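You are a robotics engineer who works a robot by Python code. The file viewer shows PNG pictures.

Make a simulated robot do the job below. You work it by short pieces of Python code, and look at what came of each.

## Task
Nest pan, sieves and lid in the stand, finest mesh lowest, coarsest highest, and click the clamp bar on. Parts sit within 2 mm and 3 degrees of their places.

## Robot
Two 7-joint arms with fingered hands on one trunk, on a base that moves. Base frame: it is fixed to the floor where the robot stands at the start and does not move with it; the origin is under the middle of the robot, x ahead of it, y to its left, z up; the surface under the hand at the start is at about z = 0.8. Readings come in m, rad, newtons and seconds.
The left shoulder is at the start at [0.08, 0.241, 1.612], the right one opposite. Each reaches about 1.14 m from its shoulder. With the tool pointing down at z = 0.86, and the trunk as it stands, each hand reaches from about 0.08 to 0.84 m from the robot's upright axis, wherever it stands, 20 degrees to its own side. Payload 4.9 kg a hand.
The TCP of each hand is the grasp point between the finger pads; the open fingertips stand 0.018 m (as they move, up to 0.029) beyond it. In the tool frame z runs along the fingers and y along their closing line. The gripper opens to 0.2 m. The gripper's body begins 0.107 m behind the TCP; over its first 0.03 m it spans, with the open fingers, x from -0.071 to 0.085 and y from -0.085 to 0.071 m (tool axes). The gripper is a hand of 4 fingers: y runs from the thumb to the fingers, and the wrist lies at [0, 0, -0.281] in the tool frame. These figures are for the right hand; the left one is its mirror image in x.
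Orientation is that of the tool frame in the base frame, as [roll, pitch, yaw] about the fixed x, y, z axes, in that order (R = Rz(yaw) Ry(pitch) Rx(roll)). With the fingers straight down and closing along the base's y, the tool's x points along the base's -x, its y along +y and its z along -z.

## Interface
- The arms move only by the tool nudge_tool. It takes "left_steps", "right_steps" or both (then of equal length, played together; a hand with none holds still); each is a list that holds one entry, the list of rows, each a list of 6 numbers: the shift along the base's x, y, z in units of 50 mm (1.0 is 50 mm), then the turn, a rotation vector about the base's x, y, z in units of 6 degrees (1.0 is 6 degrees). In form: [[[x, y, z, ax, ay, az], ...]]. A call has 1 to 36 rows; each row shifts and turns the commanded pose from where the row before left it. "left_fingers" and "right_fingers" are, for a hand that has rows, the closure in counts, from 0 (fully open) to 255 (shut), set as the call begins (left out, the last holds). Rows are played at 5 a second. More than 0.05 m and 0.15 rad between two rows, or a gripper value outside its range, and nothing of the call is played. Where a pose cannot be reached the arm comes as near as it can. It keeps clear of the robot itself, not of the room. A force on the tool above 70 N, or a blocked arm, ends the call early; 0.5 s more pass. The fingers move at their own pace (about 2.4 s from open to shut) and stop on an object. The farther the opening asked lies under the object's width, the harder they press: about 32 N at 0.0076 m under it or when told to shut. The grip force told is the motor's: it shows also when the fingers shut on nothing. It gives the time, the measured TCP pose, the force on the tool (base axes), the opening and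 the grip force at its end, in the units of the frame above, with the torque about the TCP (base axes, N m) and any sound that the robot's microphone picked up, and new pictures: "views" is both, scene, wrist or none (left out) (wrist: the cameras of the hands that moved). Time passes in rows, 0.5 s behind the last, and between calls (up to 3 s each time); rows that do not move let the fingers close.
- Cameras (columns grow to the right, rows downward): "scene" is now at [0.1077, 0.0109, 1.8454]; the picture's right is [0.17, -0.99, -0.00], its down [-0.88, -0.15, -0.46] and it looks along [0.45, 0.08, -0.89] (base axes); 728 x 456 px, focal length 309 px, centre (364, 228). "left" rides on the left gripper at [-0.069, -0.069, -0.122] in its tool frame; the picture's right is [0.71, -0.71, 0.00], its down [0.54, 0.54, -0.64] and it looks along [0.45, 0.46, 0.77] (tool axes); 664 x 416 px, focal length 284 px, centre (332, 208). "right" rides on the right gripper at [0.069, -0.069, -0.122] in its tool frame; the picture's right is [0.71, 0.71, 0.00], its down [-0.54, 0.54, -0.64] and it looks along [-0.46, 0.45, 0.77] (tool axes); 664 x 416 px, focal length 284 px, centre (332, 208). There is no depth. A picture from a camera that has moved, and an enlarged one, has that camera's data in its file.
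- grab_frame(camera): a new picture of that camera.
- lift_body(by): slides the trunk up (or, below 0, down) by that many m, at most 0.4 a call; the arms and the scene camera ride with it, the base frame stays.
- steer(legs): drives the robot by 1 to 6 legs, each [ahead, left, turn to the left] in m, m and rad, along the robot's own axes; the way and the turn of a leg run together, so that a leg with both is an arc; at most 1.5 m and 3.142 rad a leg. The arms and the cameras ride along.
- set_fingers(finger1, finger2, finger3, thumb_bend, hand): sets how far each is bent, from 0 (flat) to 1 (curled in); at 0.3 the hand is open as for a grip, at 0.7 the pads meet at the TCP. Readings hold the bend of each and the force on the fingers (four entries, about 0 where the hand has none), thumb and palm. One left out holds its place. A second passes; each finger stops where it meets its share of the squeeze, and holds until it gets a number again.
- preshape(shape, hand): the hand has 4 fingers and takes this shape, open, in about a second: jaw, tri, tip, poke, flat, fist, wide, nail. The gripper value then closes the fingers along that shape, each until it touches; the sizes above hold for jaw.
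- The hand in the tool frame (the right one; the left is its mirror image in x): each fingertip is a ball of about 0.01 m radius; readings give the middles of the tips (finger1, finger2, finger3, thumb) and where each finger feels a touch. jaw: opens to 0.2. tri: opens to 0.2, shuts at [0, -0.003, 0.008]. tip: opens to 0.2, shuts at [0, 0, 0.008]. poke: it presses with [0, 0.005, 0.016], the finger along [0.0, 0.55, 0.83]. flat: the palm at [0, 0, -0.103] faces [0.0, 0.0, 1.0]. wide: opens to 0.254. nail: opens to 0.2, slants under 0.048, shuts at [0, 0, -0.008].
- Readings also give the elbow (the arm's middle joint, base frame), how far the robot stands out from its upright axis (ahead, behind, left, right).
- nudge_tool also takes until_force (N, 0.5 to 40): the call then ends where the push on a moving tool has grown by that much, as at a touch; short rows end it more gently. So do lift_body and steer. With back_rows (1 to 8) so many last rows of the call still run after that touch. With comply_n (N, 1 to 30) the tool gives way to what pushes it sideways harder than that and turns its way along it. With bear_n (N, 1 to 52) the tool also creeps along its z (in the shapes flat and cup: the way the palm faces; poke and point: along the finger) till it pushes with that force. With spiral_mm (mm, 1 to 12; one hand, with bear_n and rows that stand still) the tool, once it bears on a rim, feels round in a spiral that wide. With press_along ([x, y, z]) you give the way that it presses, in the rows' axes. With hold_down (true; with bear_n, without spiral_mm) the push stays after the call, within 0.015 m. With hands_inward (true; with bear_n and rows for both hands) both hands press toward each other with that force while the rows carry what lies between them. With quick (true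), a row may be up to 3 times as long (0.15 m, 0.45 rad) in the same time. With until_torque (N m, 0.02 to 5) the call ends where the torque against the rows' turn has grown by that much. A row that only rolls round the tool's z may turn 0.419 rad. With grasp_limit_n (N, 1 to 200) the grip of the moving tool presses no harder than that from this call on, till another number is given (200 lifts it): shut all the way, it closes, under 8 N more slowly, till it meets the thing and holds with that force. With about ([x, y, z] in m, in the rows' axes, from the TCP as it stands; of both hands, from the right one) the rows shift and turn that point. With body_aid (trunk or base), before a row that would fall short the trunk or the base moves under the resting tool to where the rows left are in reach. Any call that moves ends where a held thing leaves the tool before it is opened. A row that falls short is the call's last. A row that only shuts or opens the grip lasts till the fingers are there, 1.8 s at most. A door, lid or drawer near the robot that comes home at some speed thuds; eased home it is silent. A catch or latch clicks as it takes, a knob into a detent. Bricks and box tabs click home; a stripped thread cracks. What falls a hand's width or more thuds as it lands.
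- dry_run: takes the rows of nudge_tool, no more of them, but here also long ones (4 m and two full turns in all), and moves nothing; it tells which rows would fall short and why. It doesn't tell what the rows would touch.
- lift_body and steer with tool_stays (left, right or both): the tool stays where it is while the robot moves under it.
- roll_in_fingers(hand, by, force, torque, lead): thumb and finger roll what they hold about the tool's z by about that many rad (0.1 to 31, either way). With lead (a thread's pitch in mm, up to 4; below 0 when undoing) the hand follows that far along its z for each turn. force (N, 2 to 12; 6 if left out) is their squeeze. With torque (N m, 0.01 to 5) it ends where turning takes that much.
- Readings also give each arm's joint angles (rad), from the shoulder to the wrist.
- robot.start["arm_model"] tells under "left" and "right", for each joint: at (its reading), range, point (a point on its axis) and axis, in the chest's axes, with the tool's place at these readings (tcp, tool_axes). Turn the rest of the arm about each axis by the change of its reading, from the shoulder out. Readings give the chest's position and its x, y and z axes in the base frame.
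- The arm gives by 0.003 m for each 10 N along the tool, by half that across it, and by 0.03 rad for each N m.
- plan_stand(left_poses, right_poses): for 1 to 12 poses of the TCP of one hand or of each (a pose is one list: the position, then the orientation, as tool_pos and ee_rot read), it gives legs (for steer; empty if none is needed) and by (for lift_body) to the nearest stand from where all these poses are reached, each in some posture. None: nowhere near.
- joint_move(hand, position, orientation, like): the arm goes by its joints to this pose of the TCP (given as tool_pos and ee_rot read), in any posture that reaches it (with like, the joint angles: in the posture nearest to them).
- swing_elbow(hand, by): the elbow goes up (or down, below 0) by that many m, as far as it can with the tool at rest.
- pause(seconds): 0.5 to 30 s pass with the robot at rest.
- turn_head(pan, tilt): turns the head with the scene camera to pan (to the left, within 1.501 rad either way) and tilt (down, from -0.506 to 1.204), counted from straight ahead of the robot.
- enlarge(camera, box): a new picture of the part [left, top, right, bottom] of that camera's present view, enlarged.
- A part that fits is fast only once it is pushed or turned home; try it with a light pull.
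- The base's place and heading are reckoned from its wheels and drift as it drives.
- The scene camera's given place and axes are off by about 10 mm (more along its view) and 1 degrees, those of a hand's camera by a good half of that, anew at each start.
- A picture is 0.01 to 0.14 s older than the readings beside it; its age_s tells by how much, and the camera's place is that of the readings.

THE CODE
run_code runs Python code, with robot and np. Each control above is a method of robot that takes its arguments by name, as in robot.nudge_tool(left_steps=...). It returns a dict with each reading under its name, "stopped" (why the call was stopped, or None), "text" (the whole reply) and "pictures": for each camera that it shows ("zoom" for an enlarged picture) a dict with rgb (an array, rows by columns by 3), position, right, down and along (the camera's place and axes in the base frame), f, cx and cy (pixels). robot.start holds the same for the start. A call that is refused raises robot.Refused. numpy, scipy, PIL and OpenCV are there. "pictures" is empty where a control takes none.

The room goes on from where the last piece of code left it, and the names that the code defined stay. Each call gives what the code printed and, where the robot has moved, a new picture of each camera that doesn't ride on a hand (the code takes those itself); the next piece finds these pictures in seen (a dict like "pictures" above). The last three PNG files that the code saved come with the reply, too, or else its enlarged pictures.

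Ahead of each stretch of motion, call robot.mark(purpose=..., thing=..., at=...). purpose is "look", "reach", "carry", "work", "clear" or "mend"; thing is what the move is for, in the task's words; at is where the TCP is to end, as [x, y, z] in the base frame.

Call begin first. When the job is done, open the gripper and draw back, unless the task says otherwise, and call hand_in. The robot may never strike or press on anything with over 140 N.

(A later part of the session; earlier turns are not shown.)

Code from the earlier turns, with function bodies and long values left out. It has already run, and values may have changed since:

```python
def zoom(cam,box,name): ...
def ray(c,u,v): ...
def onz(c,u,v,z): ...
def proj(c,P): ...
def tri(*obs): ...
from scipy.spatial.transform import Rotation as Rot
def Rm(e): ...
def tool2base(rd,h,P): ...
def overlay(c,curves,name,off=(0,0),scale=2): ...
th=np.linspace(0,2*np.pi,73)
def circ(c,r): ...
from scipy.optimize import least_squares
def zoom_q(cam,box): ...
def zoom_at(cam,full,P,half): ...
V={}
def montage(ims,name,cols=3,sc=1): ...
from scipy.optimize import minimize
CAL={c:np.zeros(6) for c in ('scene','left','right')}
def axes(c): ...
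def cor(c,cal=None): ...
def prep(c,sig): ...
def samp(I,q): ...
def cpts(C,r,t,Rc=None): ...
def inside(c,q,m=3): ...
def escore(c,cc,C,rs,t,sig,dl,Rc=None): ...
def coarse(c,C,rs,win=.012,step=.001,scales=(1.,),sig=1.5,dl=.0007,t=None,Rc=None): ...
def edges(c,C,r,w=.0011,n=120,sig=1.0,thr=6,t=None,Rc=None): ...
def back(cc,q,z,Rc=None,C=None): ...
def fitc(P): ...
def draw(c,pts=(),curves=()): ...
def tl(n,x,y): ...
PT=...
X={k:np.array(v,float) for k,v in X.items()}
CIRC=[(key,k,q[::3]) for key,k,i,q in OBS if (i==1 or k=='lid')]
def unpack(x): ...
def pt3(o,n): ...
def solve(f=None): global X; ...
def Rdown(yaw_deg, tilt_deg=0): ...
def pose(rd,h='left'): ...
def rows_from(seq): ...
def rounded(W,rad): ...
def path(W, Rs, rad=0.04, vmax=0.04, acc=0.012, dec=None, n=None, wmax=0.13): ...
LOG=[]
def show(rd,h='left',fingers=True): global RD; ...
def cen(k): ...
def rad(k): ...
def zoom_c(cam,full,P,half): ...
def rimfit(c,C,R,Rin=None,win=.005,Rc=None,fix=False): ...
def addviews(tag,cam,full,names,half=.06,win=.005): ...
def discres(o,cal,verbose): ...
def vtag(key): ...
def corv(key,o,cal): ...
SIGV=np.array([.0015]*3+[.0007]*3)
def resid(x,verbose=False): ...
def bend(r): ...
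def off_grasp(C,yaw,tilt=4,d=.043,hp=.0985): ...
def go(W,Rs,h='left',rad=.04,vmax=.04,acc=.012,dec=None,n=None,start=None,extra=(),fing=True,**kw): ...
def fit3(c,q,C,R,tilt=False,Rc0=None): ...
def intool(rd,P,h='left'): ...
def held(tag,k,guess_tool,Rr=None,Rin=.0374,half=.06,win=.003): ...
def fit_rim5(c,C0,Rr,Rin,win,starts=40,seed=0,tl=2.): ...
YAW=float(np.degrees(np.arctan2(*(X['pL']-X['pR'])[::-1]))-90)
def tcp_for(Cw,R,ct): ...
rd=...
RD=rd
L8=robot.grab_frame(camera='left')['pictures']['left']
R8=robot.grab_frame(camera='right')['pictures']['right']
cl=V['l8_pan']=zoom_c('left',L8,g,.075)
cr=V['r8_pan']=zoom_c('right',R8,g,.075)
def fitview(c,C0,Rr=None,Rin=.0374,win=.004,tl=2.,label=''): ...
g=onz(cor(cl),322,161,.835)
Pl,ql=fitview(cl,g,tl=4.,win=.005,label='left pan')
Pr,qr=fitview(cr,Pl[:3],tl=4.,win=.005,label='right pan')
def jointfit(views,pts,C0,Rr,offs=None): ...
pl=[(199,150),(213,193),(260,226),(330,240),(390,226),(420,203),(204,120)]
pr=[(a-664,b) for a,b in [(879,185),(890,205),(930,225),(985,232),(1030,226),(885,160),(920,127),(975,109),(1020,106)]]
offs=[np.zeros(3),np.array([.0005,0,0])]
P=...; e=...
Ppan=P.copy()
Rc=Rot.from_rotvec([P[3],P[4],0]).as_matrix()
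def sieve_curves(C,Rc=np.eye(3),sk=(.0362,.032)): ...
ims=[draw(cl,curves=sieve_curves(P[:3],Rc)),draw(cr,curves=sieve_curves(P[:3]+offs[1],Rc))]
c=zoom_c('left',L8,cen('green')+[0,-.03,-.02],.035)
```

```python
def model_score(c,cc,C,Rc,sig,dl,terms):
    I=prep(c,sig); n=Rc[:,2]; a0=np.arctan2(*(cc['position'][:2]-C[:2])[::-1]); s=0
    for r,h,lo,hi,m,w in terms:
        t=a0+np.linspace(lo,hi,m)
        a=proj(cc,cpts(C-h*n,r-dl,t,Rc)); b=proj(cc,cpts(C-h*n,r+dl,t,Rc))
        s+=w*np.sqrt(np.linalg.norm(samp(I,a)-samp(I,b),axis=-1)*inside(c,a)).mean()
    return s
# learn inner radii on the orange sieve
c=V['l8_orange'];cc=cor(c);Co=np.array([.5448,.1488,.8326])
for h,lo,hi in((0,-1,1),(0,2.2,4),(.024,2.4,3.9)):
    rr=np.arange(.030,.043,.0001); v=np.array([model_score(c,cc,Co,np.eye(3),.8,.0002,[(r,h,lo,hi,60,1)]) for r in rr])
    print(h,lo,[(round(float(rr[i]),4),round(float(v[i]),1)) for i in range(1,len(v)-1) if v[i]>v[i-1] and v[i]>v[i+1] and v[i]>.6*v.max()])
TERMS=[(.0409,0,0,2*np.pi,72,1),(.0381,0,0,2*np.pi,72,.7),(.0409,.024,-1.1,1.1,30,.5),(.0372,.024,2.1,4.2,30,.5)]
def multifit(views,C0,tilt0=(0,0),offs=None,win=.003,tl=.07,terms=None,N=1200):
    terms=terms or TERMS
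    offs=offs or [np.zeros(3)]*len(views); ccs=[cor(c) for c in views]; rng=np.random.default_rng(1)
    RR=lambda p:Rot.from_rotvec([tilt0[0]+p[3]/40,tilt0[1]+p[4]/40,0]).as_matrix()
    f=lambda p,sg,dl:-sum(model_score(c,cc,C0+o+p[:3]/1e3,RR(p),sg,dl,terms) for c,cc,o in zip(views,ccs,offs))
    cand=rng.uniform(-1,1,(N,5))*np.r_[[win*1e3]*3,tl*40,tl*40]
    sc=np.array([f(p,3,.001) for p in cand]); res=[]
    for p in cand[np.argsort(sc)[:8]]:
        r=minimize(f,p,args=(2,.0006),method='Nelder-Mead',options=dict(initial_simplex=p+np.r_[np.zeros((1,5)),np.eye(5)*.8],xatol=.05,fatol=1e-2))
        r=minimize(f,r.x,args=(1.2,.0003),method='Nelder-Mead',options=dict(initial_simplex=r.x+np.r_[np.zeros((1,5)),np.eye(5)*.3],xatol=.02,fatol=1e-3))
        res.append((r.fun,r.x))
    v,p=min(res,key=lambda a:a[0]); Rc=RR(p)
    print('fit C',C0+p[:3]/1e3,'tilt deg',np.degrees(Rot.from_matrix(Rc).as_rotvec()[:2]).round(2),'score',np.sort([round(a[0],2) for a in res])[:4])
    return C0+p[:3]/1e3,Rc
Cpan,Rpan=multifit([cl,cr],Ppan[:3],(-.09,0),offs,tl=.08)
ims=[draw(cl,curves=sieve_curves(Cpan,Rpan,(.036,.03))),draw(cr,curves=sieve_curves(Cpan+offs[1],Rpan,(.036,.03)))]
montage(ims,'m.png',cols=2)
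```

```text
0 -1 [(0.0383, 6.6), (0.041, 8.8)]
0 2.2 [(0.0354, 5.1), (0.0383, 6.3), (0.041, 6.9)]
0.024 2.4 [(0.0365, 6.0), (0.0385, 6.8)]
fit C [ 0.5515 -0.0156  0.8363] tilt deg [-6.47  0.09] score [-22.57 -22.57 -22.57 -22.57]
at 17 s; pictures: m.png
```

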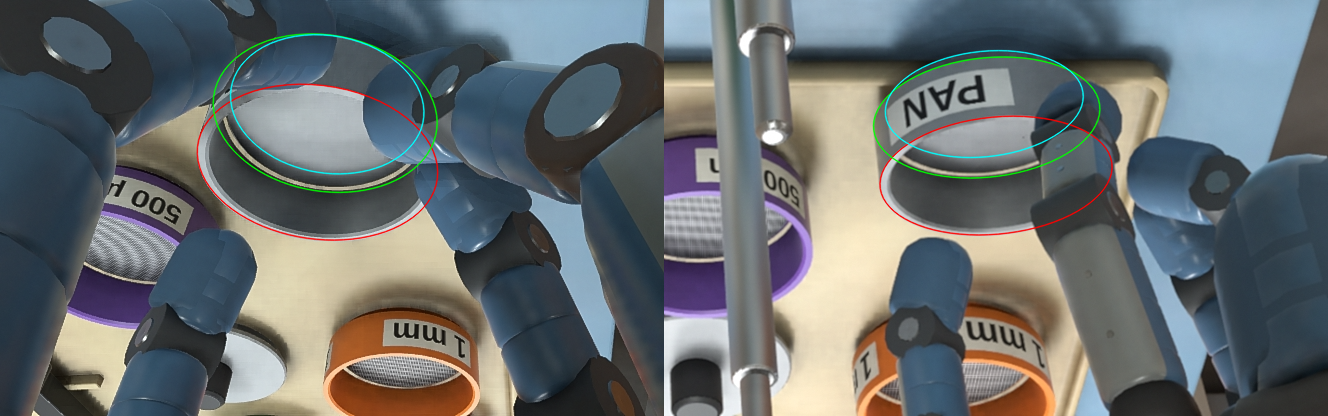

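```python
TERMS=[(.0409,0,1.3,2*np.pi-1.3,44,1),(.0409,0,-1.3,1.3,30,.25),(.0380,0,-1.3,1.3,30,.7),(.0383,0,1.7,4.6,30,.4),(.0409,.024,-1.1,1.1,30,.5),(.0374,.0234,2.1,4.2,30,.5)]
Cpan,Rpan=multifit([cl,cr],Ppan[:3],(-.09,0),offs,tl=.08)
a=multifit([cl],Cpan,(-.09,0),tl=.05);b=multifit([cr],Cpan,(-.09,0),tl=.05)
ims=[draw(cl,curves=sieve_curves(Cpan,Rpan,(.036,.03))),draw(cr,curves=sieve_curves(Cpan+offs[1],Rpan,(.036,.03)))]
ims+=[zoom_c('left',L8,Cpan,.05)['rgb'],zoom_c('right',R8,Cpan,.05)['rgb']]
montage(ims,'m.png',cols=2)
```

```text
fit C [ 0.5488 -0.0164  0.8353] tilt deg [-5.96 -2.36] score [-27.39 -27.39 -27.38 -27.14]
fit C [ 0.552  -0.0147  0.8347] tilt deg [-6.86 -1.64] score [-15.13 -15.12 -14.91 -14.88]
fit C [ 0.5508 -0.0124  0.8331] tilt deg [-6.77  0.25] score [-13.21 -13.14 -12.73 -12.72]
at 17 s; pictures: m.png
```

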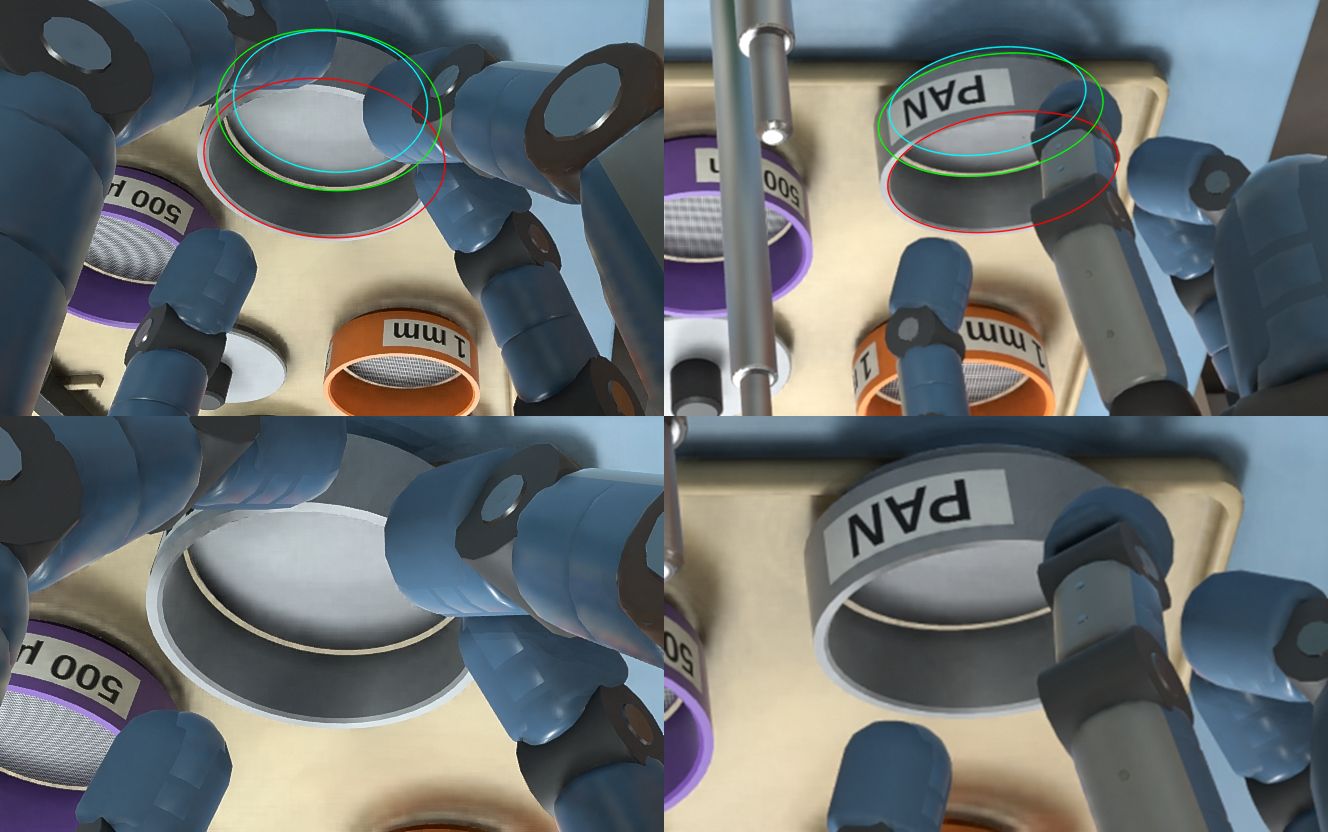

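```python
TERMS=[(.0409,0,0,2*np.pi,72,1),(.0381,0,0,2*np.pi,72,.7),(.0409,.024,-1.1,1.1,30,.5),(.0374,.0234,2.1,4.2,30,.5)]
At=pose(RD)[1].T@axes(L8)   # camera axes in tool frame
CAL0=CAL['left'].copy(); CALP=CAL0.copy(); CALP[3:]+=At.T@np.array([.0014,0,-.003])
for k in('orange','red','green'):
    c=V['l8_'+k]; P,q=fitview(c,cen(k),tl=.3,label=k); CIRC.append(('l8_'+k,k,q[::3]))
for k in('blue','purple'):
    c=V['r8_'+k]; P,q=fitview(c,cen(k),tl=.3,label=k); CIRC.append(('r8_'+k,k,q[::3]))
ims=addviews('r8','right',R8,['ring'])
X['v_l8']=np.zeros(6);X['v_r8']=np.zeros(6)
def resid(x,verbose=False):
    o=unpack(x); cal={c:o['cal_'+c] for c in CAL}; r=[]
    for key,k,q in CIRC:
        z,R={'ring':(o['zr'],o['Rr']),'lid':(o['zl'],o['Rl'])}.get(k,(o['zs'],o['Rs']))
        P=back(corv(key,o,cal),q,z[0]); e=np.hypot(*(P[:,:2]-o[k]).T)-R[0]
        r.append(e/(.001 if k=='lid' else .0005))
        if verbose: print(key,(np.median(np.abs(e))*1e3).round(2),end='; ')
    for key,n,u,v in PT:
        cc=corv(key,o,cal);P=pt3(o,n); e=(proj(cc,P)[0]-[u,v])/cc['f']*((P-cc['position'])@cc['along'])
        r.append(e/.0006)
    r.append((cal['left']-CALP)/np.array([.004]*3+[.0008]*3)); r.append((o['zs']-.8355)/.001)
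    for k in o:
        if k.startswith('v_'): r.append(o[k]/SIGV)
    r.append(cal['scene']/np.array([.012,.012,.012,.007,.007,.012]))
    r.append(cal['right']/np.array([.007,.007,.007,.004,.004,.006]))
    return np.concatenate(r)
for k in('aP','aD','bP','bD','wd','tip'): X.pop(k)
solve(); print(CALP)
Cpan,Rpan=multifit([cl],np.array([.551,-.0156,.839]),(-.113,0),tl=.01,win=.002)
```

```text
orange 101 C [0.5448 0.1488 0.8326] tilt deg [ 0.09 -0.09] res 0.038
red 95 C [0.5442 0.2523 0.8326] tilt deg [ 0.04 -0.02] res 0.047
green 98 C [0.6518 0.2617 0.8325] tilt deg [ 0.08 -0.04] res 0.037
blue 102 C [0.7618 0.0387 0.8323] tilt deg [0.05 0.02] res 0.032
purple 85 C [0.654  0.0374 0.8327] tilt deg [-0.06 -0.12] res 0.032
r8 ring 85 d [ 0.13 -1.86 -0.04] 0.04
s0_pan 0.05; s0_red 0.08; s0_orange 0.06; s0_green 0.04; s0_purple 0.05; s0_blue 0.07; s0_lid 0.28; s0_ring 0.03; l0_red 0.07; l0_orange 0.04; l0_green 0.05; r0_blue 0.04; r0_purple 0.07; r0_lid 0.17; r0_ring 0.05; r0_green 0.21; l1_pan 0.04; l1_orange 0.05; l1_red 0.03; l1_lid 0.24; l1_purple 0.06; r1_ring 0.04; r1_blue 0.03; r1_purple 0.05; r1_pan 0.05; l2_pan 0.05; l2_orange 0.05; l2_red 0.06; l8_orange 0.06; l8_red 0.06; l8_green 0.06; r8_blue 0.03; r8_purple 0.04; r8_ring 0.05; 
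zs [0.8355] [0.0007]
Rs [0.041] [0.0001]
zr [0.8232] [0.0008]
Rr [0.044] [0.0001]
zl [0.8155] [0.0008]
Rl [0.0403] [0.0001]
pL [ 0.6527 -0.138 ] [0.0008 0.0009]
pR [ 0.6566 -0.2659] [0.0009 0.0009]
zt [1.0161] [0.001]
zsh [0.992] [0.001]
hR [0.7599 0.1431] [0.001  0.0011]
hL [0.7583 0.2718] [0.0012 0.0012]
zb [0.8251] [0.001]
zk [0.834] [0.001]
pan [0.5426 0.0372] [0.0007 0.0007]
red [0.5425 0.2539] [0.001  0.0009]
orange [0.5431 0.15  ] [0.0008 0.0008]
green [0.6501 0.2631] [0.001 0.001]
purple [0.6524 0.039 ] [0.0008 0.0007]
blue [0.7605 0.0401] [0.0008 0.0008]
lid [0.6509 0.151 ] [0.0009 0.0009]
ring [ 0.6545 -0.2023] [0.0007 0.0008]
cal_scene [ 0.0014 -0.0094 -0.0101 -0.0007  0.0062 -0.009 ] [0.0015 0.0019 0.0017 0.0023 0.0018 0.0021]
cal_left [-0.0069  0.0064  0.003   0.0042  0.0014  0.0056] [0.001  0.0016 0.0016 0.0007 0.0006 0.0007]
cal_right [-0.0071  0.0024 -0.0013 -0.0016 -0.0068  0.0064] [0.0014 0.0016 0.0017 0.0011 0.001  0.0013]
v_l0 [-0.0002 -0.      0.0002  0.0003 -0.0004  0.0001] [0.0013 0.0013 0.0011 0.0007 0.0007 0.0005]
v_l1 [ 0.0011  0.      0.     -0.0003  0.0006  0.0007] [0.0012 0.0011 0.001  0.0005 0.0005 0.0005]
v_r0 [ 0.0003 -0.0007 -0.0002 -0.0001 -0.0001 -0.0001] [0.0011 0.0013 0.0011 0.0007 0.0006 0.0006]
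v_r1 [-0.0013  0.     -0.0008  0.0002 -0.0005 -0.0003] [0.0013 0.001  0.0011 0.0006 0.0007 0.0006]
v_l2 [ 0.     -0.0001  0.0005  0.     -0.0001 -0.0003] [0.001  0.0011 0.001  0.0004 0.0005 0.0005]
v_l8 [-0.0006  0.0001 -0.0004  0.0001 -0.0001 -0.0002] [0.0011 0.001  0.0011 0.0005 0.0005 0.0005]
v_r8 [ 0.0006  0.0003  0.0013 -0.0001  0.0007  0.0002] [0.0012 0.0011 0.0011 0.0006 0.0007 0.0006]
[-0.0057  0.0048  0.0039  0.0039  0.0014  0.0058]
fit C [ 0.5511 -0.0122  0.836 ] tilt deg [-6.23  0.42] score [-12.34 -12.32 -12.32 -12.32]
at 17 s; pictures: 132_zoom.png
```

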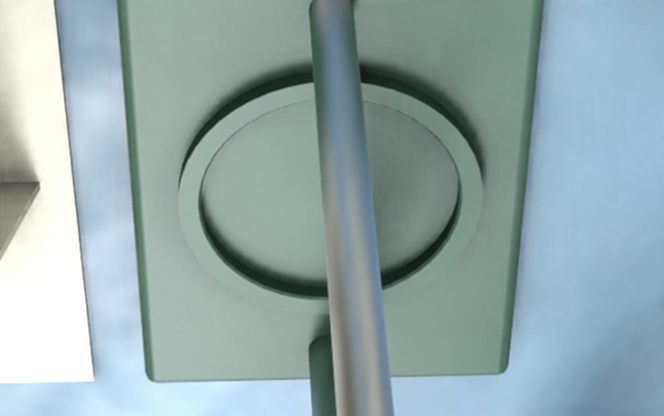

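```python
Cpan,Rpan=multifit([cl,cr],np.array([.5498,-.0145,.8392]),(-.113,0),tl=.01,win=.001)
def off_grasp(C,Rc,yaw,tilt=1.5,d=.039,depth=.0145):
    R=Rc@Rdown(yaw,tilt); f=Rc@np.array([np.cos(np.radians(yaw)),np.sin(np.radians(yaw)),0])
    return np.array(C)-d*f-depth*Rc[:,2]-.008*R[:,2],R
pg,Rg=off_grasp(Cpan,Rpan,YAW); print(pg)
robot.mark(purpose='mend',thing='pan',at=[float(x) for x in pg])
OPEN_OFF=dict(finger1=bend(.042),finger2=bend(.099),finger3=bend(.042),thumb_bend=bend(.04))
rd=show(robot.set_fingers(hand='left',**OPEN_OFF))
rd=go([pg+Rpan[:,2]*.045,pg+Rpan[:,2]*.025],[Rg,Rg],rad=.015,vmax=.02,acc=.008,views='wrist',grasp_limit_n=18)
full=rd['pictures']['left']; c=V['l9_pan']=zoom_c('left',full,Cpan,.06)
C2,Rc2=multifit([c],Cpan,(-.113,0),tl=.02,win=.002)
print(intool(RD,C2))
montage([full['rgb'],draw(c,curves=sieve_curves(C2,Rc2,(.036,.03)))],'m.png',cols=2)
```

```text
fit C [ 0.551  -0.0137  0.8374] tilt deg [-5.9   0.58] score [-22.32 -22.32 -22.32 -22.32]
[ 0.5118 -0.0154  0.8314]
t 18.6 stopped None pos [ 0.5154 -0.0631  0.885 ] yaw 38.2 z axis [ 0.0379  0.04   -0.9985] F [0.1, 0.4, -0.7] T [0.0, 0.01, -0.02]
  open 0.0349 grip 0.1 bend [0.57, 0.35, 0.6, 0.63] ff [0.0, 0.1, 0.1, 0.0, 0.1, 0.0] tips [[-0.0406, 0.0004, 0.011], [0.0004, 0.0967, 0.0088], [0.0346, 0.0004, 0.0094], [-0.0004, -0.0266, 0.0082]]
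  > left_mean force: [0.02, -0.18, 0.14]
  > right_mean force: [0.07, 0.31, 0.02]
t 20.6 stopped None pos [ 0.512  -0.0127  0.8557] yaw 1.8 z axis [ 0.0156 -0.1004 -0.9948] F [-0.3, 0.3, 0.6] T [0.0, -0.02, 0.05]
  open 0.0445 grip 0.1 bend [0.57, 0.34, 0.57, 0.57] ff [0.1, 0.2, 0.0, 0.0, 0.0, 0.1] tips [[-0.0429, 0.0001, 0.0074], [-0.0008, 0.1, 0.0084], [0.0422, 0.0, 0.0083], [-0.0002, -0.0426, 0.0085]]
  rows 8 err mm [-0.   0.1 -0.6]
fit C [ 0.5489 -0.0131  0.839 ] tilt deg [-5.99 -0.5 ] score [-16.96 -16.96 -16.96 -16.96]
[0.0002 0.0367 0.0173]
at 21 s; pictures: scene, m.png
```

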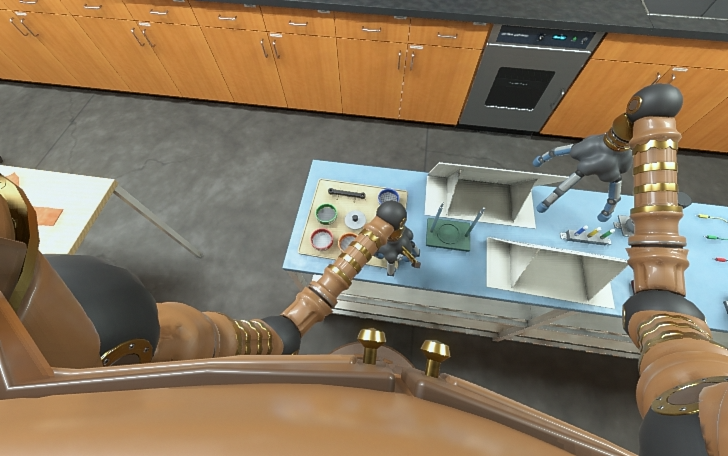

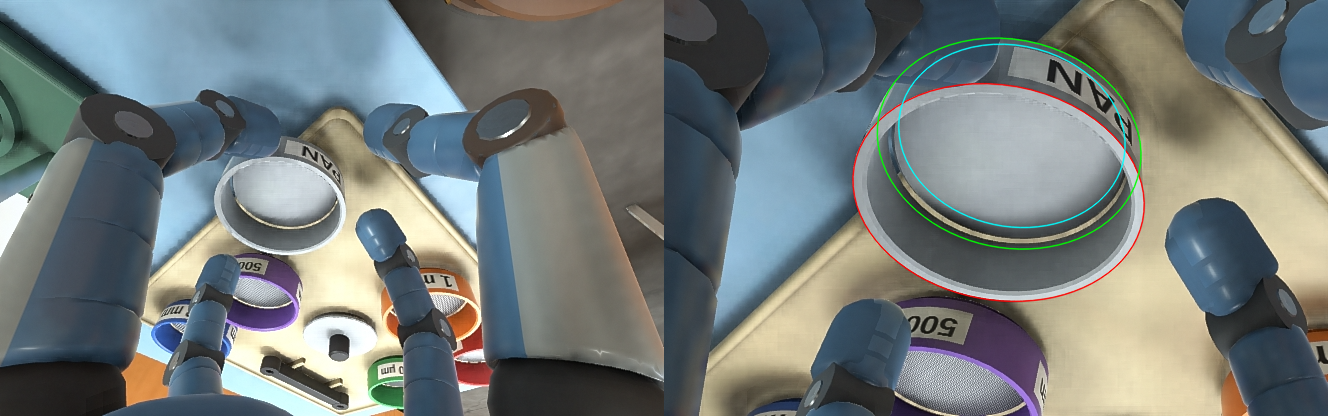

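```python
Cpan=C2; Rpan=Rot.from_rotvec(np.radians([-6.1,-.1,0])).as_matrix()
pg,Rg=off_grasp(Cpan,Rpan,YAW); print(pg)
rd=go([pg],[Rg],vmax=.012,acc=.006)
CLOSE_OFF=dict(finger1=bend(.026),finger2=bend(.074),finger3=bend(.026))
rd=show(robot.set_fingers(hand='left',**CLOSE_OFF))
def inhand(tag,g,tilt0=(0,0),tl=.05,win=.003,N=600,terms=None,half=.06):
    full=robot.grab_frame(camera='left')['pictures']['left']; p,R=pose(RD)
    C0=p+R@np.array(g); c=V[tag]=zoom_c('left',full,C0,half)
    C,Rc=multifit([c],C0,tilt0,tl=tl,win=win,N=N,terms=terms)
    print('   tool',intool(RD,C),'normal in tool',(-Rc[:,2])@R)
    return C,Rc,full,draw(c,curves=sieve_curves(C,Rc,(.036,.03)))
C,Rc,full,im=inhand('l10_pan',[0,.039,-.006],(-.106,0))
rd=show(robot.pause(seconds=1.0))
C,Rc,full,im2=inhand('l11_pan',[0,.039,-.006],(-.106,0))
montage([im,im2],'m.png',cols=2)
```

```text
[ 0.5097 -0.0149  0.8325]
t 21.7 stopped None pos [ 0.5093 -0.0149  0.8324] yaw 1.92 z axis [ 0.033  -0.1128 -0.9931] F [0.1, 0.3, 0.2] T [0.01, 0.02, -0.01]
  open 0.0445 grip 0.0 bend [0.57, 0.34, 0.57, 0.57] ff [0.0, 0.1, 0.1, 0.1, 0.0, 0.0] tips [[-0.0429, 0.0001, 0.0074], [-0.0008, 0.1, 0.0084], [0.0422, 0.0, 0.0083], [-0.0002, -0.0426, 0.0085]]
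  rows 4 err mm [-0.4  0.  -0.1]
t 23.0 stopped None pos [ 0.5093 -0.015   0.8324] yaw 1.92 z axis [ 0.033  -0.1128 -0.9931] F [0.6, 0.2, 0.1] T [0.01, 0.05, -0.03]
  open 0.0353 grip 4.3 bend [0.62, 0.39, 0.63, 0.57] ff [2.5, 3.7, 3.3, 0.1, 0.0, 0.0] tips [[-0.0296, -0.0021, 0.0091], [0.0, 0.0858, 0.01], [0.0282, -0.0009, 0.0093], [-0.0002, -0.0426, 0.0085]]
  > left_mean force: [0.05, 0.04, 0.07]
  > left_touch: [[-0.024, 0.0056, 0.0094], [0.0004, 0.0792, 0.0101], [0.0235, 0.0058, 0.0091], -]
  > right_mean force: [-0.22, -0.05, 0.22]
fit C [ 0.5458 -0.0165  0.8389] tilt deg [-5.02 -0.34] score [-15.06 -15.06 -15.06 -15.06]
   tool [-0.0033  0.0366 -0.0051] normal in tool [ 0.0263 -0.0263  0.9993]
t 24.0 stopped None pos [ 0.5094 -0.015   0.8325] yaw 1.92 z axis [ 0.033  -0.1128 -0.9931] F [-0.8, 0.6, 0.5] T [0.02, 0.0, -0.01]
  open 0.0352 grip 7.4 bend [0.64, 0.38, 0.64, 0.57] ff [4.3, 5.0, 4.3, 0.1, 0.0, 0.0] tips [[-0.0258, 0.0001, 0.0084], [0.0002, 0.089, 0.01], [0.0252, 0.0002, 0.0067], [-0.0002, -0.0426, 0.0085]]
  > left_mean force: [-0.02, 0.13, 0.24]
  > left_touch: [[-0.0211, 0.0068, 0.0076], [0.0012, 0.0806, 0.0095], [0.0209, 0.0066, 0.0075], -]
  > right_mean force: [-0.02, -0.07, 0.24]
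fit C [ 0.5499 -0.0148  0.8394] tilt deg [-5.87 -0.14] score [-13.86 -13.86 -13.86 -13.86]
   tool [-0.0018  0.0407 -0.0055] normal in tool [ 0.0116 -0.0302  0.9995]
at 24 s; pictures: scene, m.png
```

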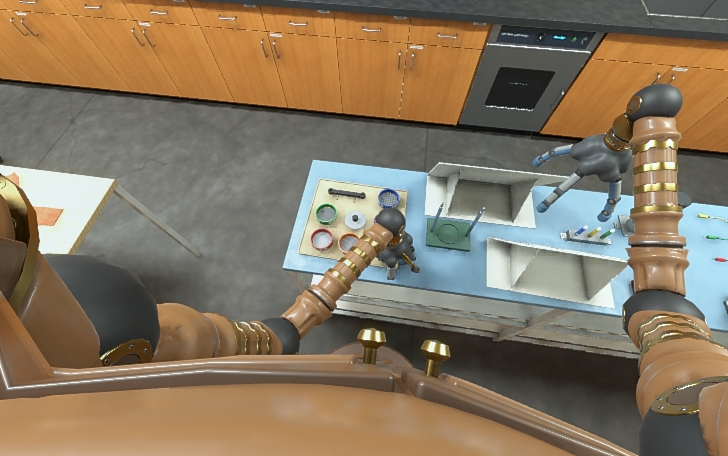

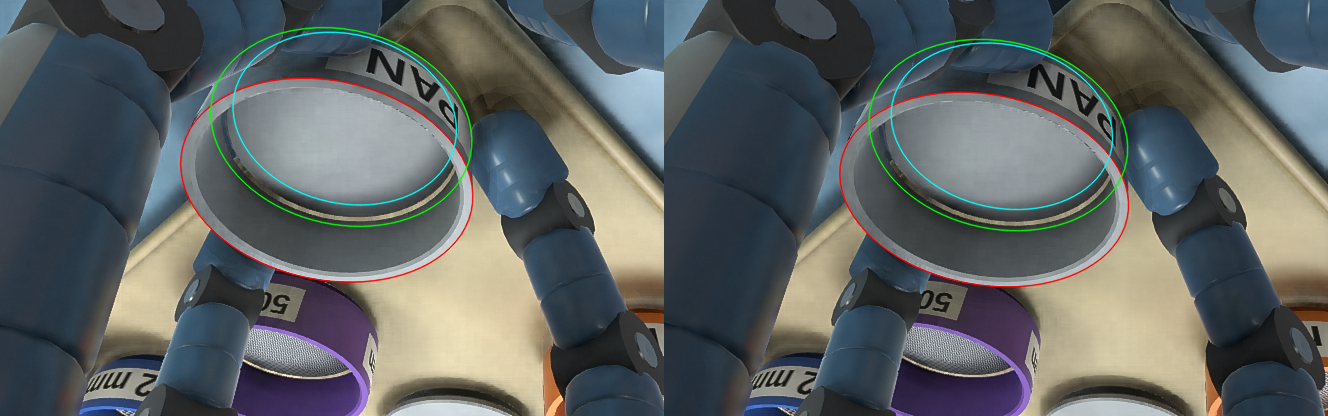

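```python
robot.mark(purpose='carry',thing='pan',at=[.615,-.203,.843])
ct=intool(RD,C)
R1=Rdown(YAW,1.5)
rd=go([pose(RD)[0]+[0,0,.01],tcp_for([.55,-.025,.858],R1,ct)],[None,R1],rad=.008,vmax=.01,acc=.005,extra=[[0]*6]*3)
C,Rc,full,im=inhand('l12_pan',ct)
print([l_ for l_ in rd['text'].split('\n') if 'mean' in l_])
montage([full['rgb'],im],'m.png',cols=2)
```

```text
t 25.6 stopped None pos [ 0.51   -0.0233  0.8507] yaw 1.79 z axis [ 0.0246  0.0008 -0.9997] F [1.1, -0.2, -0.9] T [0.02, -0.01, 0.02]
  open 0.0352 grip 6.6 bend [0.64, 0.38, 0.64, 0.57] ff [4.3, 4.9, 4.3, 0.0, 0.0, 0.0] tips [[-0.0258, 0.0001, 0.0084], [0.0002, 0.089, 0.01], [0.0252, 0.0002, 0.0067], [-0.0002, -0.0426, 0.0085]]
  > left_mean force: [-0.12, -0.18, -0.98]
  > left_touch: [[-0.021, 0.0061, 0.008], [0.0015, 0.0803, 0.0084], [0.0214, 0.0069, 0.0075], -]
  > right_mean force: [-0.18, 0.37, 0.14]
  rows 8 err mm [ 0.6  1.1 -0.7]
fit C [ 0.5501 -0.0244  0.8587] tilt deg [0.59 0.24] score [-16.12 -16.12 -16.12 -16.12]
   tool [-0.0023  0.0402 -0.007 ] normal in tool [ 0.0104 -0.0285  0.9995]
['left_mean force: [-0.12, -0.18, -0.98]', 'right_mean force: [-0.18, 0.37, 0.14]']
at 26 s; pictures: scene, m.png
```

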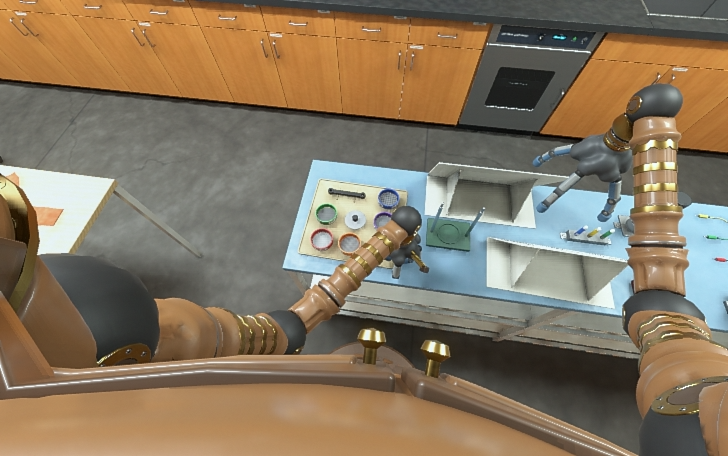

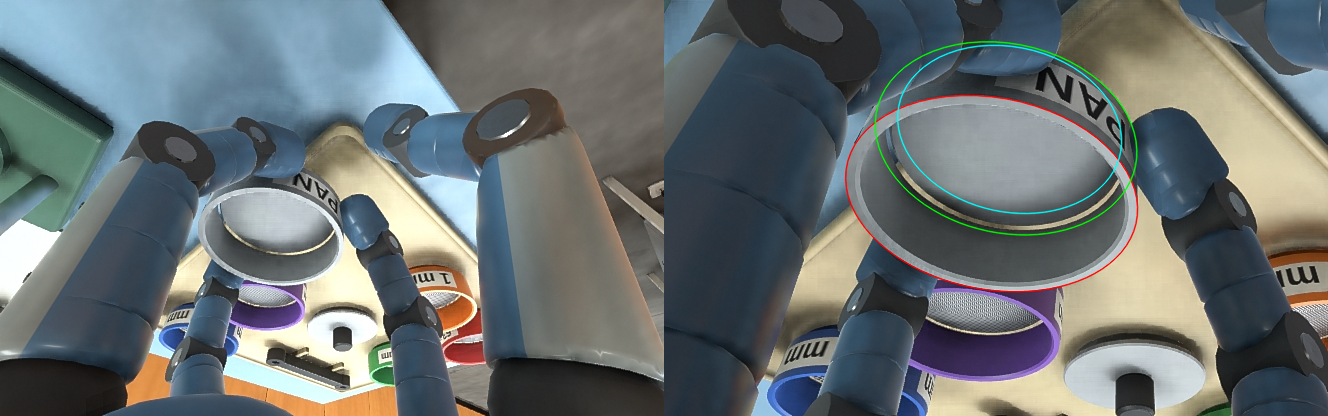

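```python
ct=intool(RD,C)
YAW=float(np.degrees(np.arctan2(*(X['pL']-X['pR'])[::-1]))-90)
FW=np.array([np.cos(np.radians(YAW)),np.sin(np.radians(YAW)),0])
ring=cen('ring')
Cs=[[.548,-.19,.866],ring-.06*FW+[0,0,.043]]
rd=go([tcp_for(c_,R1,ct) for c_ in Cs],[None,R1],rad=.04,vmax=.028,acc=.007)
C,Rc,full,im=inhand('l13_pan',ct); L13=full
R13=robot.grab_frame(camera='right')['pictures']['right']
S13=robot.grab_frame(camera='scene')['pictures']['scene']
c=zoom_c('right',R13,[.63,-.2,.89],.15); s=zoom_c('scene',S13,[.63,-.2,.87],.13)
def post_curves():
    cur=[(circ(cen('ring'),X['Rr'][0]),(255,0,0))]
    for k in('pL','pR'):
        cur+=[(np.array([np.r_[X[k],.817],np.r_[X[k],X['zt']]]),(255,0,0)),(circ(np.r_[X[k],.817],.006),(255,0,0))]
    return cur
montage([draw(full,curves=post_curves()),im,draw(c,curves=post_curves()),s['rgb']],'m.png',cols=2)
```

```text
t 28.3 stopped None pos [ 0.5544 -0.2036  0.8565] yaw 1.33 z axis [ 0.0235  0.0035 -0.9997] F [0.5, -0.6, 0.1] T [0.02, -0.01, 0.03]
  open 0.0352 grip 6.5 bend [0.64, 0.38, 0.64, 0.57] ff [4.1, 4.9, 4.2, 0.0, 0.1, 0.1] tips [[-0.0258, 0.0001, 0.0084], [0.0002, 0.089, 0.01], [0.0252, 0.0002, 0.0067], [-0.0002, -0.0426, 0.0085]]
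  > left_touch: [[-0.0206, 0.006, 0.007], [0.0011, 0.0819, 0.0092], [0.0203, 0.0072, 0.008], -]
  rows 12 err mm [-0.1 -0.7 -1.6]
fit C [ 0.5947 -0.2059  0.8656] tilt deg [0.71 0.56] score [-15.66 -15.66 -15.66 -15.66]
   tool [-0.0032  0.0404 -0.0081] normal in tool [ 0.0097 -0.033   0.9994]
at 28 s; pictures: scene, m.png
```

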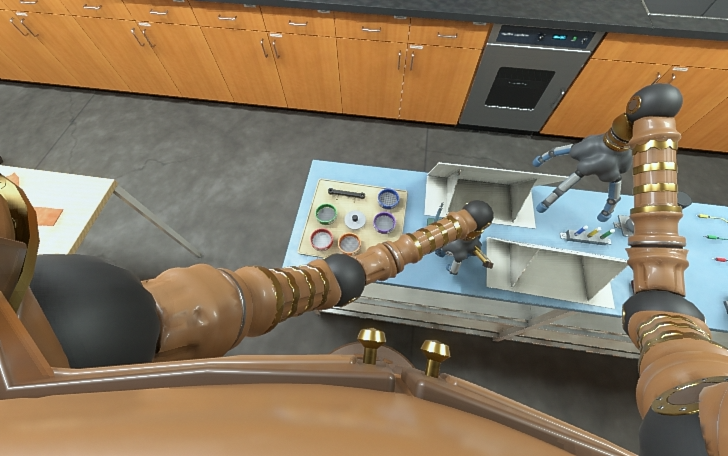

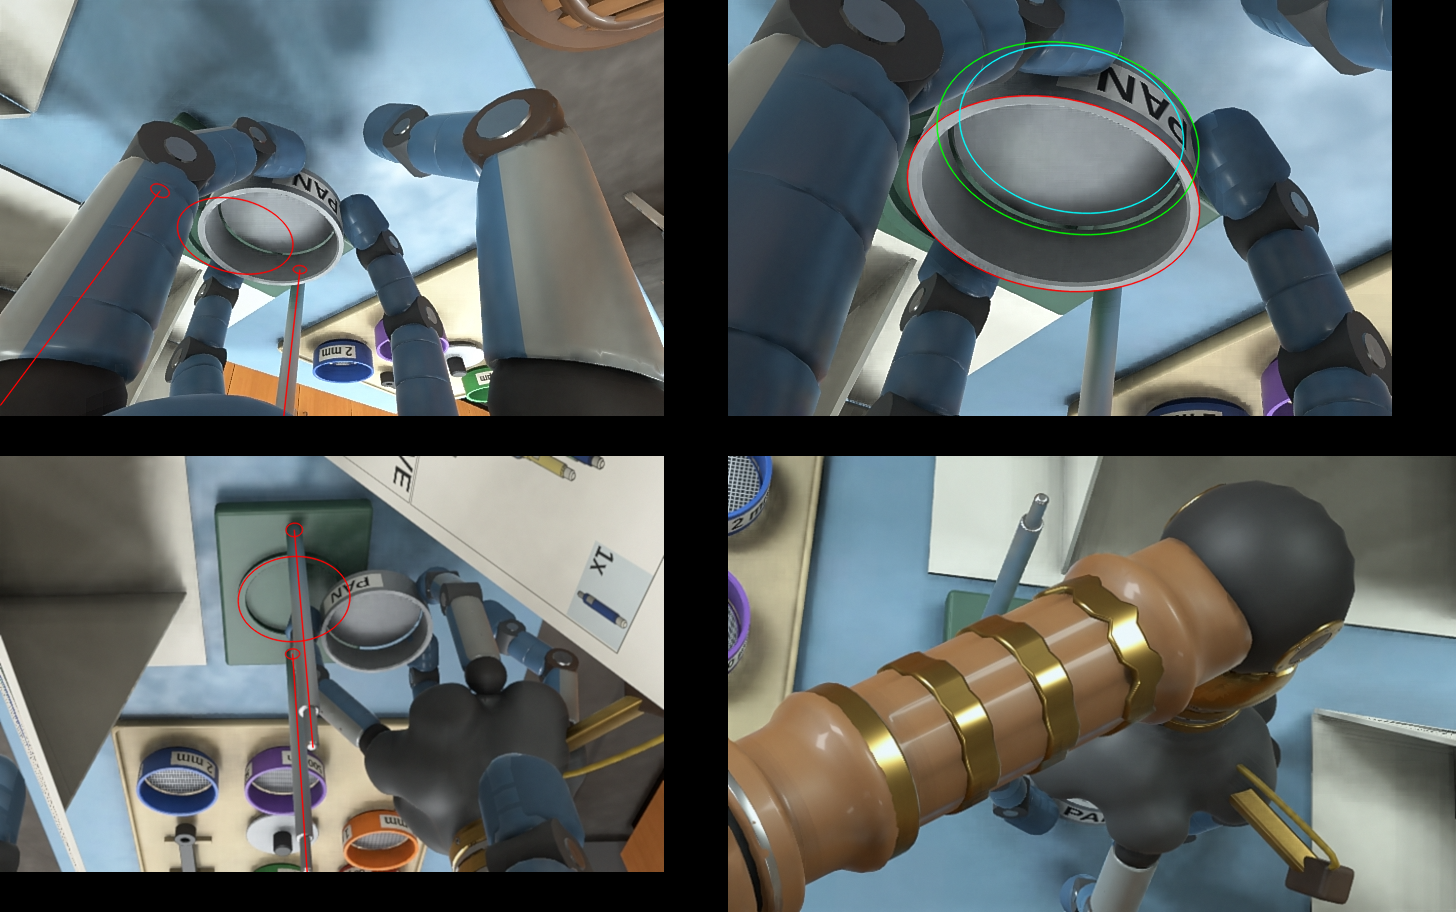

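```python
def refine(views,C,Rc,Rr=None,offs=None,w=.0007,tilt=True,it=2):
    Rr=Rr or X['Rs'][0]; offs=offs or [np.zeros(3)]*len(views)
    P=np.r_[C,Rot.from_matrix(Rc).as_rotvec()[:2]]
    for i in range(it):
        Rc=Rot.from_rotvec([P[3],P[4],0]).as_matrix()
        qs=[edges(c,P[:3]+o,Rr,w=w,sig=1.2,Rc=Rc) for c,o in zip(views,offs)]
        P,e=jointfit(views,qs,P,Rr,offs)
    print('  refine',P[:3],np.degrees(P[3:]).round(2),round(e*1e3,3),[len(q) for q in qs])
    return P[:3],Rot.from_rotvec([P[3],P[4],0]).as_matrix(),qs
def rayoff(c,P,Pref):
    # offset of P from Pref across the viewing ray
    o=cor(c)['position']; d=(P-o)/np.linalg.norm(P-o); e=P-Pref; return e-d*(e@d)
cL=V['l13_pan']; cR=zoom_c('right',R13,C,.06); cRr=zoom_c('right',R13,cen('ring'),.06)
CL,RL,qL=refine([cL],C,Rc)
CR,RR_=multifit([cR],C,tl=.02,N=400); CR,RR_,qR=refine([cR],CR,RR_)
q,f,e=rimfit(cRr,cen('ring'),rad('ring'),.0377); print('ring right d',(f-np.r_[X['ring'],rad('ring')])*1e3)
offR=np.r_[f[:2]-X['ring'],0]
cb=zoom_c('left',L13,cen('blue'),.06); Pb,qb=fitview(cb,cen('blue'),tl=.3,label='left blue'); print((Pb[:3]-cen('blue'))*1e3, rayoff(cb,Pb[:3],cen('blue'))*1e3)
CJ,RJ,qs=refine([cL,cR],CL,RL,offs=[np.zeros(3),offR],w=.001)
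print('joint tool',intool(RD,CJ))
cp=zoom_c('left',L13,np.r_[X['pL'],.87],.04)
montage([draw(cL,qL),draw(cR,qR),draw(cRr,[q]),draw(cp,curves=post_curves())],'m.png',cols=2)
```

```text
refine [ 0.595  -0.2058  0.8652] [0.68 0.73] 0.046 [120]
fit C [ 0.5957 -0.207   0.8659] tilt deg [1.21 0.9 ] score [-16.7 -16.7 -16.7 -16.7]
  refine [ 0.5955 -0.2065  0.8652] [0.79 0.76] 0.039 [119]
ring right d [ 0.6386 -1.5    -0.1246]
left blue 45 C [0.7606 0.0396 0.8341] tilt deg [-0.67  0.39] res 0.061
[ 0.1062 -0.5189 -1.4199] [ 0.012  -0.6249 -1.3724]
  refine [ 0.5949 -0.2055  0.8654] [0.16 0.79] 0.155 [120, 102]
joint tool [-0.0029  0.0406 -0.0079]
at 28 s; pictures: m.png
```

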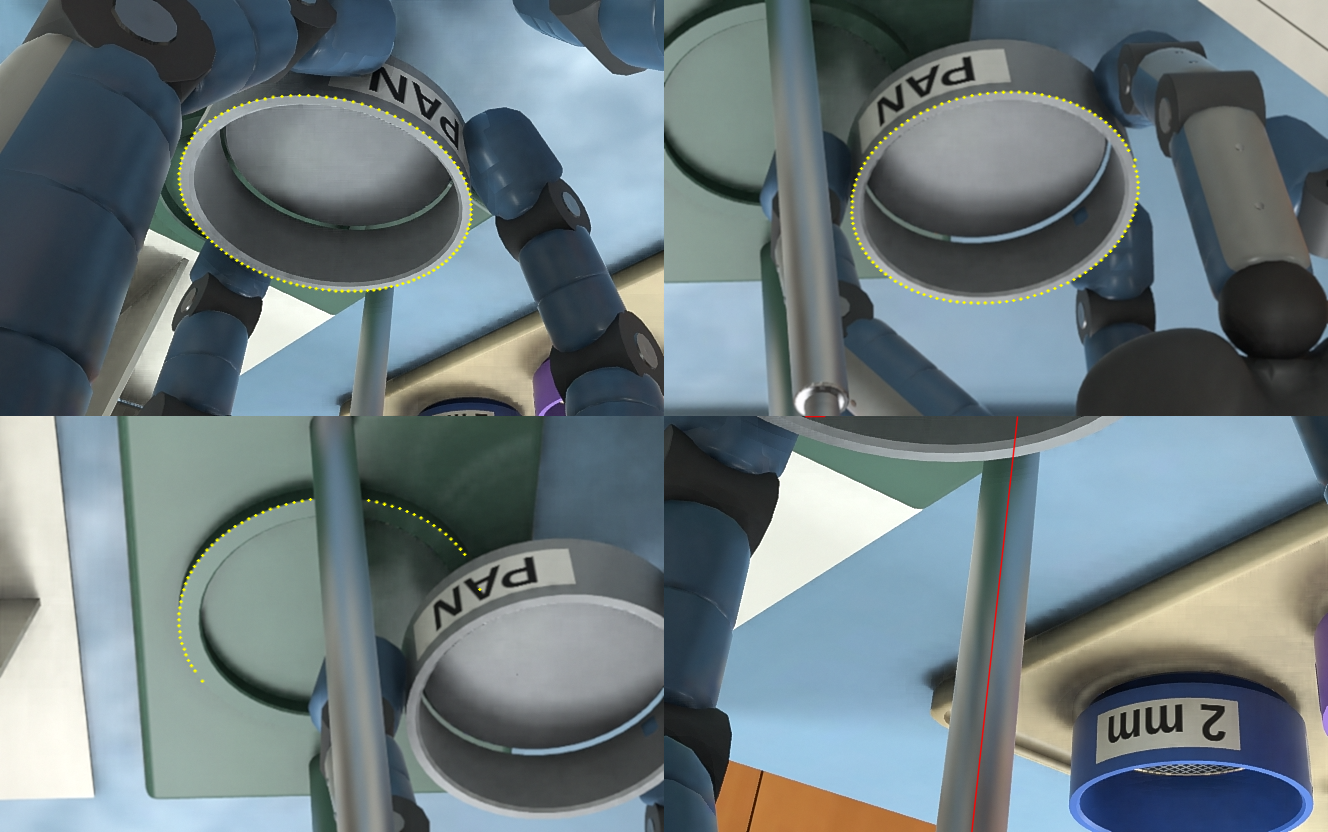

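```python
def obj_move(C,Rc,Ct,level=1.):
    # tool pose that takes the held thing (centre C, tilt Rc) to Ct, level
    p,R=pose(RD); Q=Rot.from_rotvec(-level*Rot.from_matrix(Rc).as_rotvec()).as_matrix()
    return np.array(Ct)+Q@(p-C),Q@R
Rc=Rot.from_rotvec(np.radians([.7,.75,0])).as_matrix()
pt,Rt=obj_move(CL,Rc,np.r_[CL[:2]+[.0599,.0028],.859])
rd=go([pt],[Rt],vmax=.015,acc=.006,until_force=4)
def look2(tag,g,tilt0=(0,0),left=True):
    global LF,RF
    p,R=pose(RD); C0=p+R@np.array(g)
    LF=robot.grab_frame(camera='left')['pictures']['left']; RF=robot.grab_frame(camera='right')['pictures']['right']
    cL=V[tag+'L']=zoom_c('left',LF,C0,.06); cR=V[tag+'R']=zoom_c('right',RF,C0-[0,0,.015],.065)
    C,Rc=multifit([cL],C0,tilt0,tl=.03,N=400); CL,RL,qL=refine([cL],C,Rc); print('  tool',intool(RD,CL))
    C,Rc=multifit([cR],CL,tuple(Rot.from_matrix(RL).as_rotvec()[:2]),tl=.01,N=300,win=.002); CR,RR_,qR=refine([cR],C,Rc)
    return CL,RL,CR,RR_,[draw(cL,qL),draw(cR,qR)]
CL,RL,CR,RR_,ims=look2('p14',intool(LOG[-2],CL))
c=zoom_c('right',RF,[.64,-.2,.92],.13)
montage(ims+[draw(LF,curves=post_curves()),c['rgb']],'m.png',cols=2)
```

```text
t 31.5 stopped None pos [ 0.6142 -0.2026  0.8492] yaw 1.52 z axis [ 0.0378 -0.007  -0.9993] F [-0.2, -0.7, -0.6] T [0.0, 0.02, -0.01]
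  open 0.0352 grip 6.9 bend [0.64, 0.38, 0.64, 0.57] ff [4.2, 4.9, 4.2, 0.0, 0.1, 0.0] tips [[-0.0258, 0.0001, 0.0084], [0.0002, 0.089, 0.01], [0.0252, 0.0002, 0.0067], [-0.0002, -0.0426, 0.0085]]
  > left_touch: [[-0.0212, 0.0061, 0.0087], [0.0006, 0.0816, 0.0088], [0.021, 0.0071, 0.0076], -]
  rows 7 err mm [-0.2 -1.7 -0.5]
fit C [ 0.6536 -0.2025  0.8587] tilt deg [ 0.07 -0.42] score [-15.27 -15.27 -15.27 -15.27]
  refine [ 0.6538 -0.2024  0.8584] [ 0.03 -0.2 ] 0.043 [119]
  tool [-0.001   0.04   -0.0077]
fit C [ 0.6547 -0.2047  0.8593] tilt deg [ 0.42 -0.05] score [-16.73 -16.73 -16.73 -16.73]
  refine [ 0.6546 -0.2039  0.8583] [ 0.02 -0.1 ] 0.036 [110]
at 31 s; pictures: scene, m.png
```

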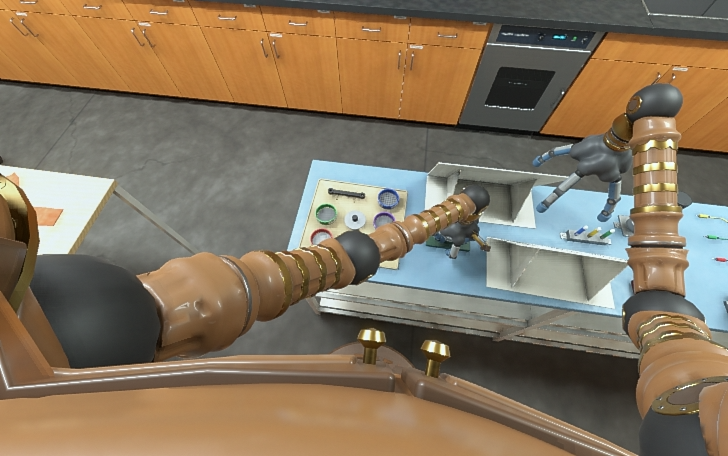

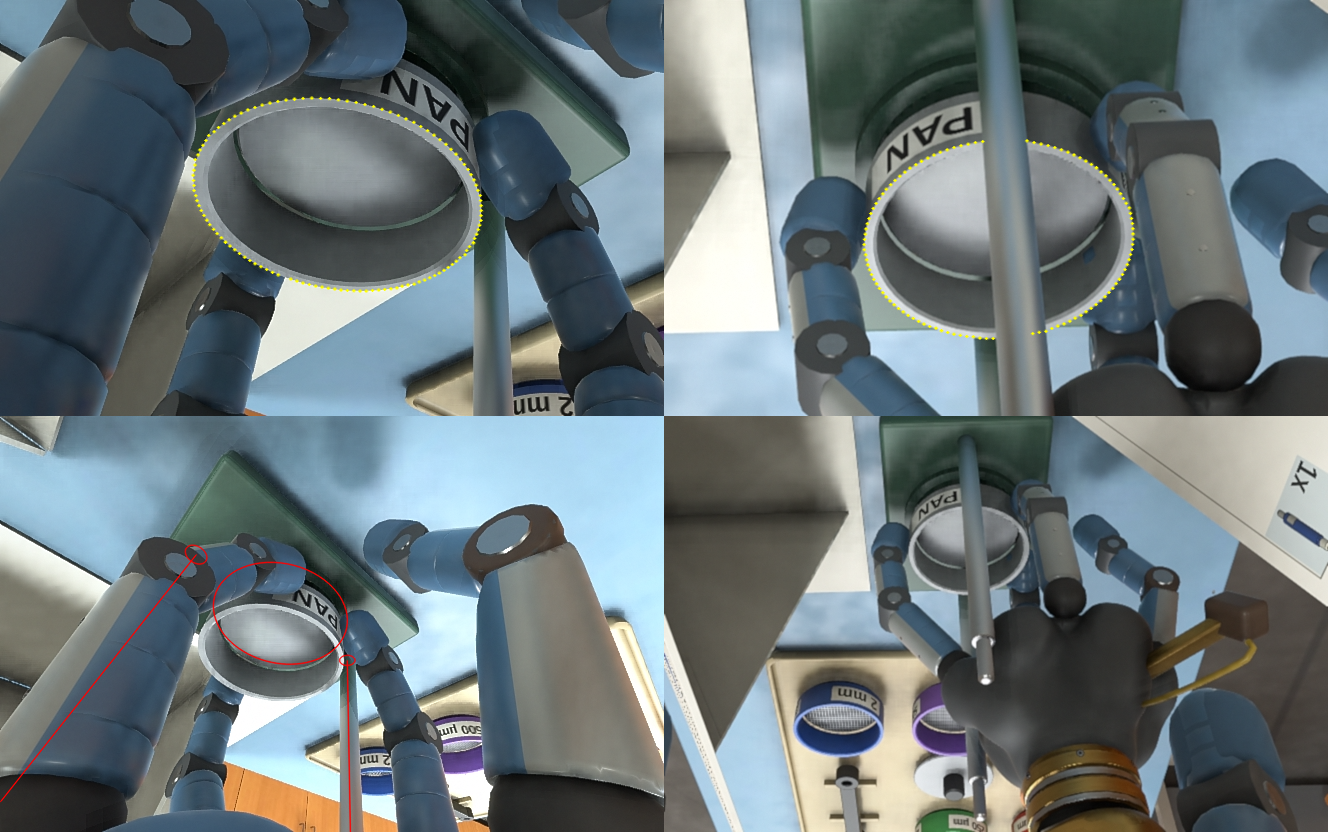

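```python
def right_ref(RF,names=('blue',)):
    out=[]
    for k in names:
        c=zoom_c('right',RF,cen(k),.06); q,f,e=rimfit(c,cen(k),rad(k),.0377,win=.003); out.append(f[:2]-X[k])
    return np.mean(out,0)
print(right_ref(R13)*1e3 if False else '', RF['position']-R13['position'], RF['along']-R13['along'])
dx=.0005;dy=0.
rows=[[dx/.05,dy/.05,-.003/.05,0,0,0]]+[[0,0,-.002/.05,0,0,0]]*6
rd=show(robot.nudge_tool(left_steps=[rows],until_force=3))
CL,RL,CR,RR_,ims=look2('p15',[-.001,.04,-.008])
montage(ims,'m.png',cols=2)
```

```text
[0.     0.0002 0.0002] [ 0.      0.     -0.0001]
t 33.1 stopped stopped in row 6 (left hand): the force on the tool changed by as much as was asked; the commanded pose now lies on the row's line, as far along as the tool got pos [ 0.6146 -0.2015  0.8422] yaw 1.35 z axis [ 0.0397 -0.0061 -0.9992] F [2.6, -0.5, 1.1] T [0.02, -0.03, -0.02]
  open 0.0372 grip 1.4 bend [0.61, 0.39, 0.6, 0.57] ff [0.1, 2.5, 0.2, 0.0, 0.0, 0.0] tips [[-0.0318, -0.0012, 0.0088], [-0.0012, 0.0857, 0.0096], [0.0316, -0.0006, 0.01], [-0.0002, -0.0426, 0.0085]]
  > left_touch: [-, [0.0007, 0.0789, 0.0097], -, -]
fit C [ 0.6509 -0.2019  0.8498] tilt deg [ 1.3 -2.4] score [-15.73 -15.73 -15.73 -15.73]
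  refine [ 0.6511 -0.2018  0.8495] [ 1.22 -2.15] 0.044 [118]
  tool [-0.0012  0.0367 -0.0059]
fit C [ 0.6531 -0.2042  0.8511] tilt deg [ 1.58 -2.02] score [-15.45 -15.45 -15.45 -15.45]
  refine [ 0.653  -0.2035  0.8502] [ 1.3  -2.05] 0.038 [109]
at 33 s; pictures: scene, m.png
```

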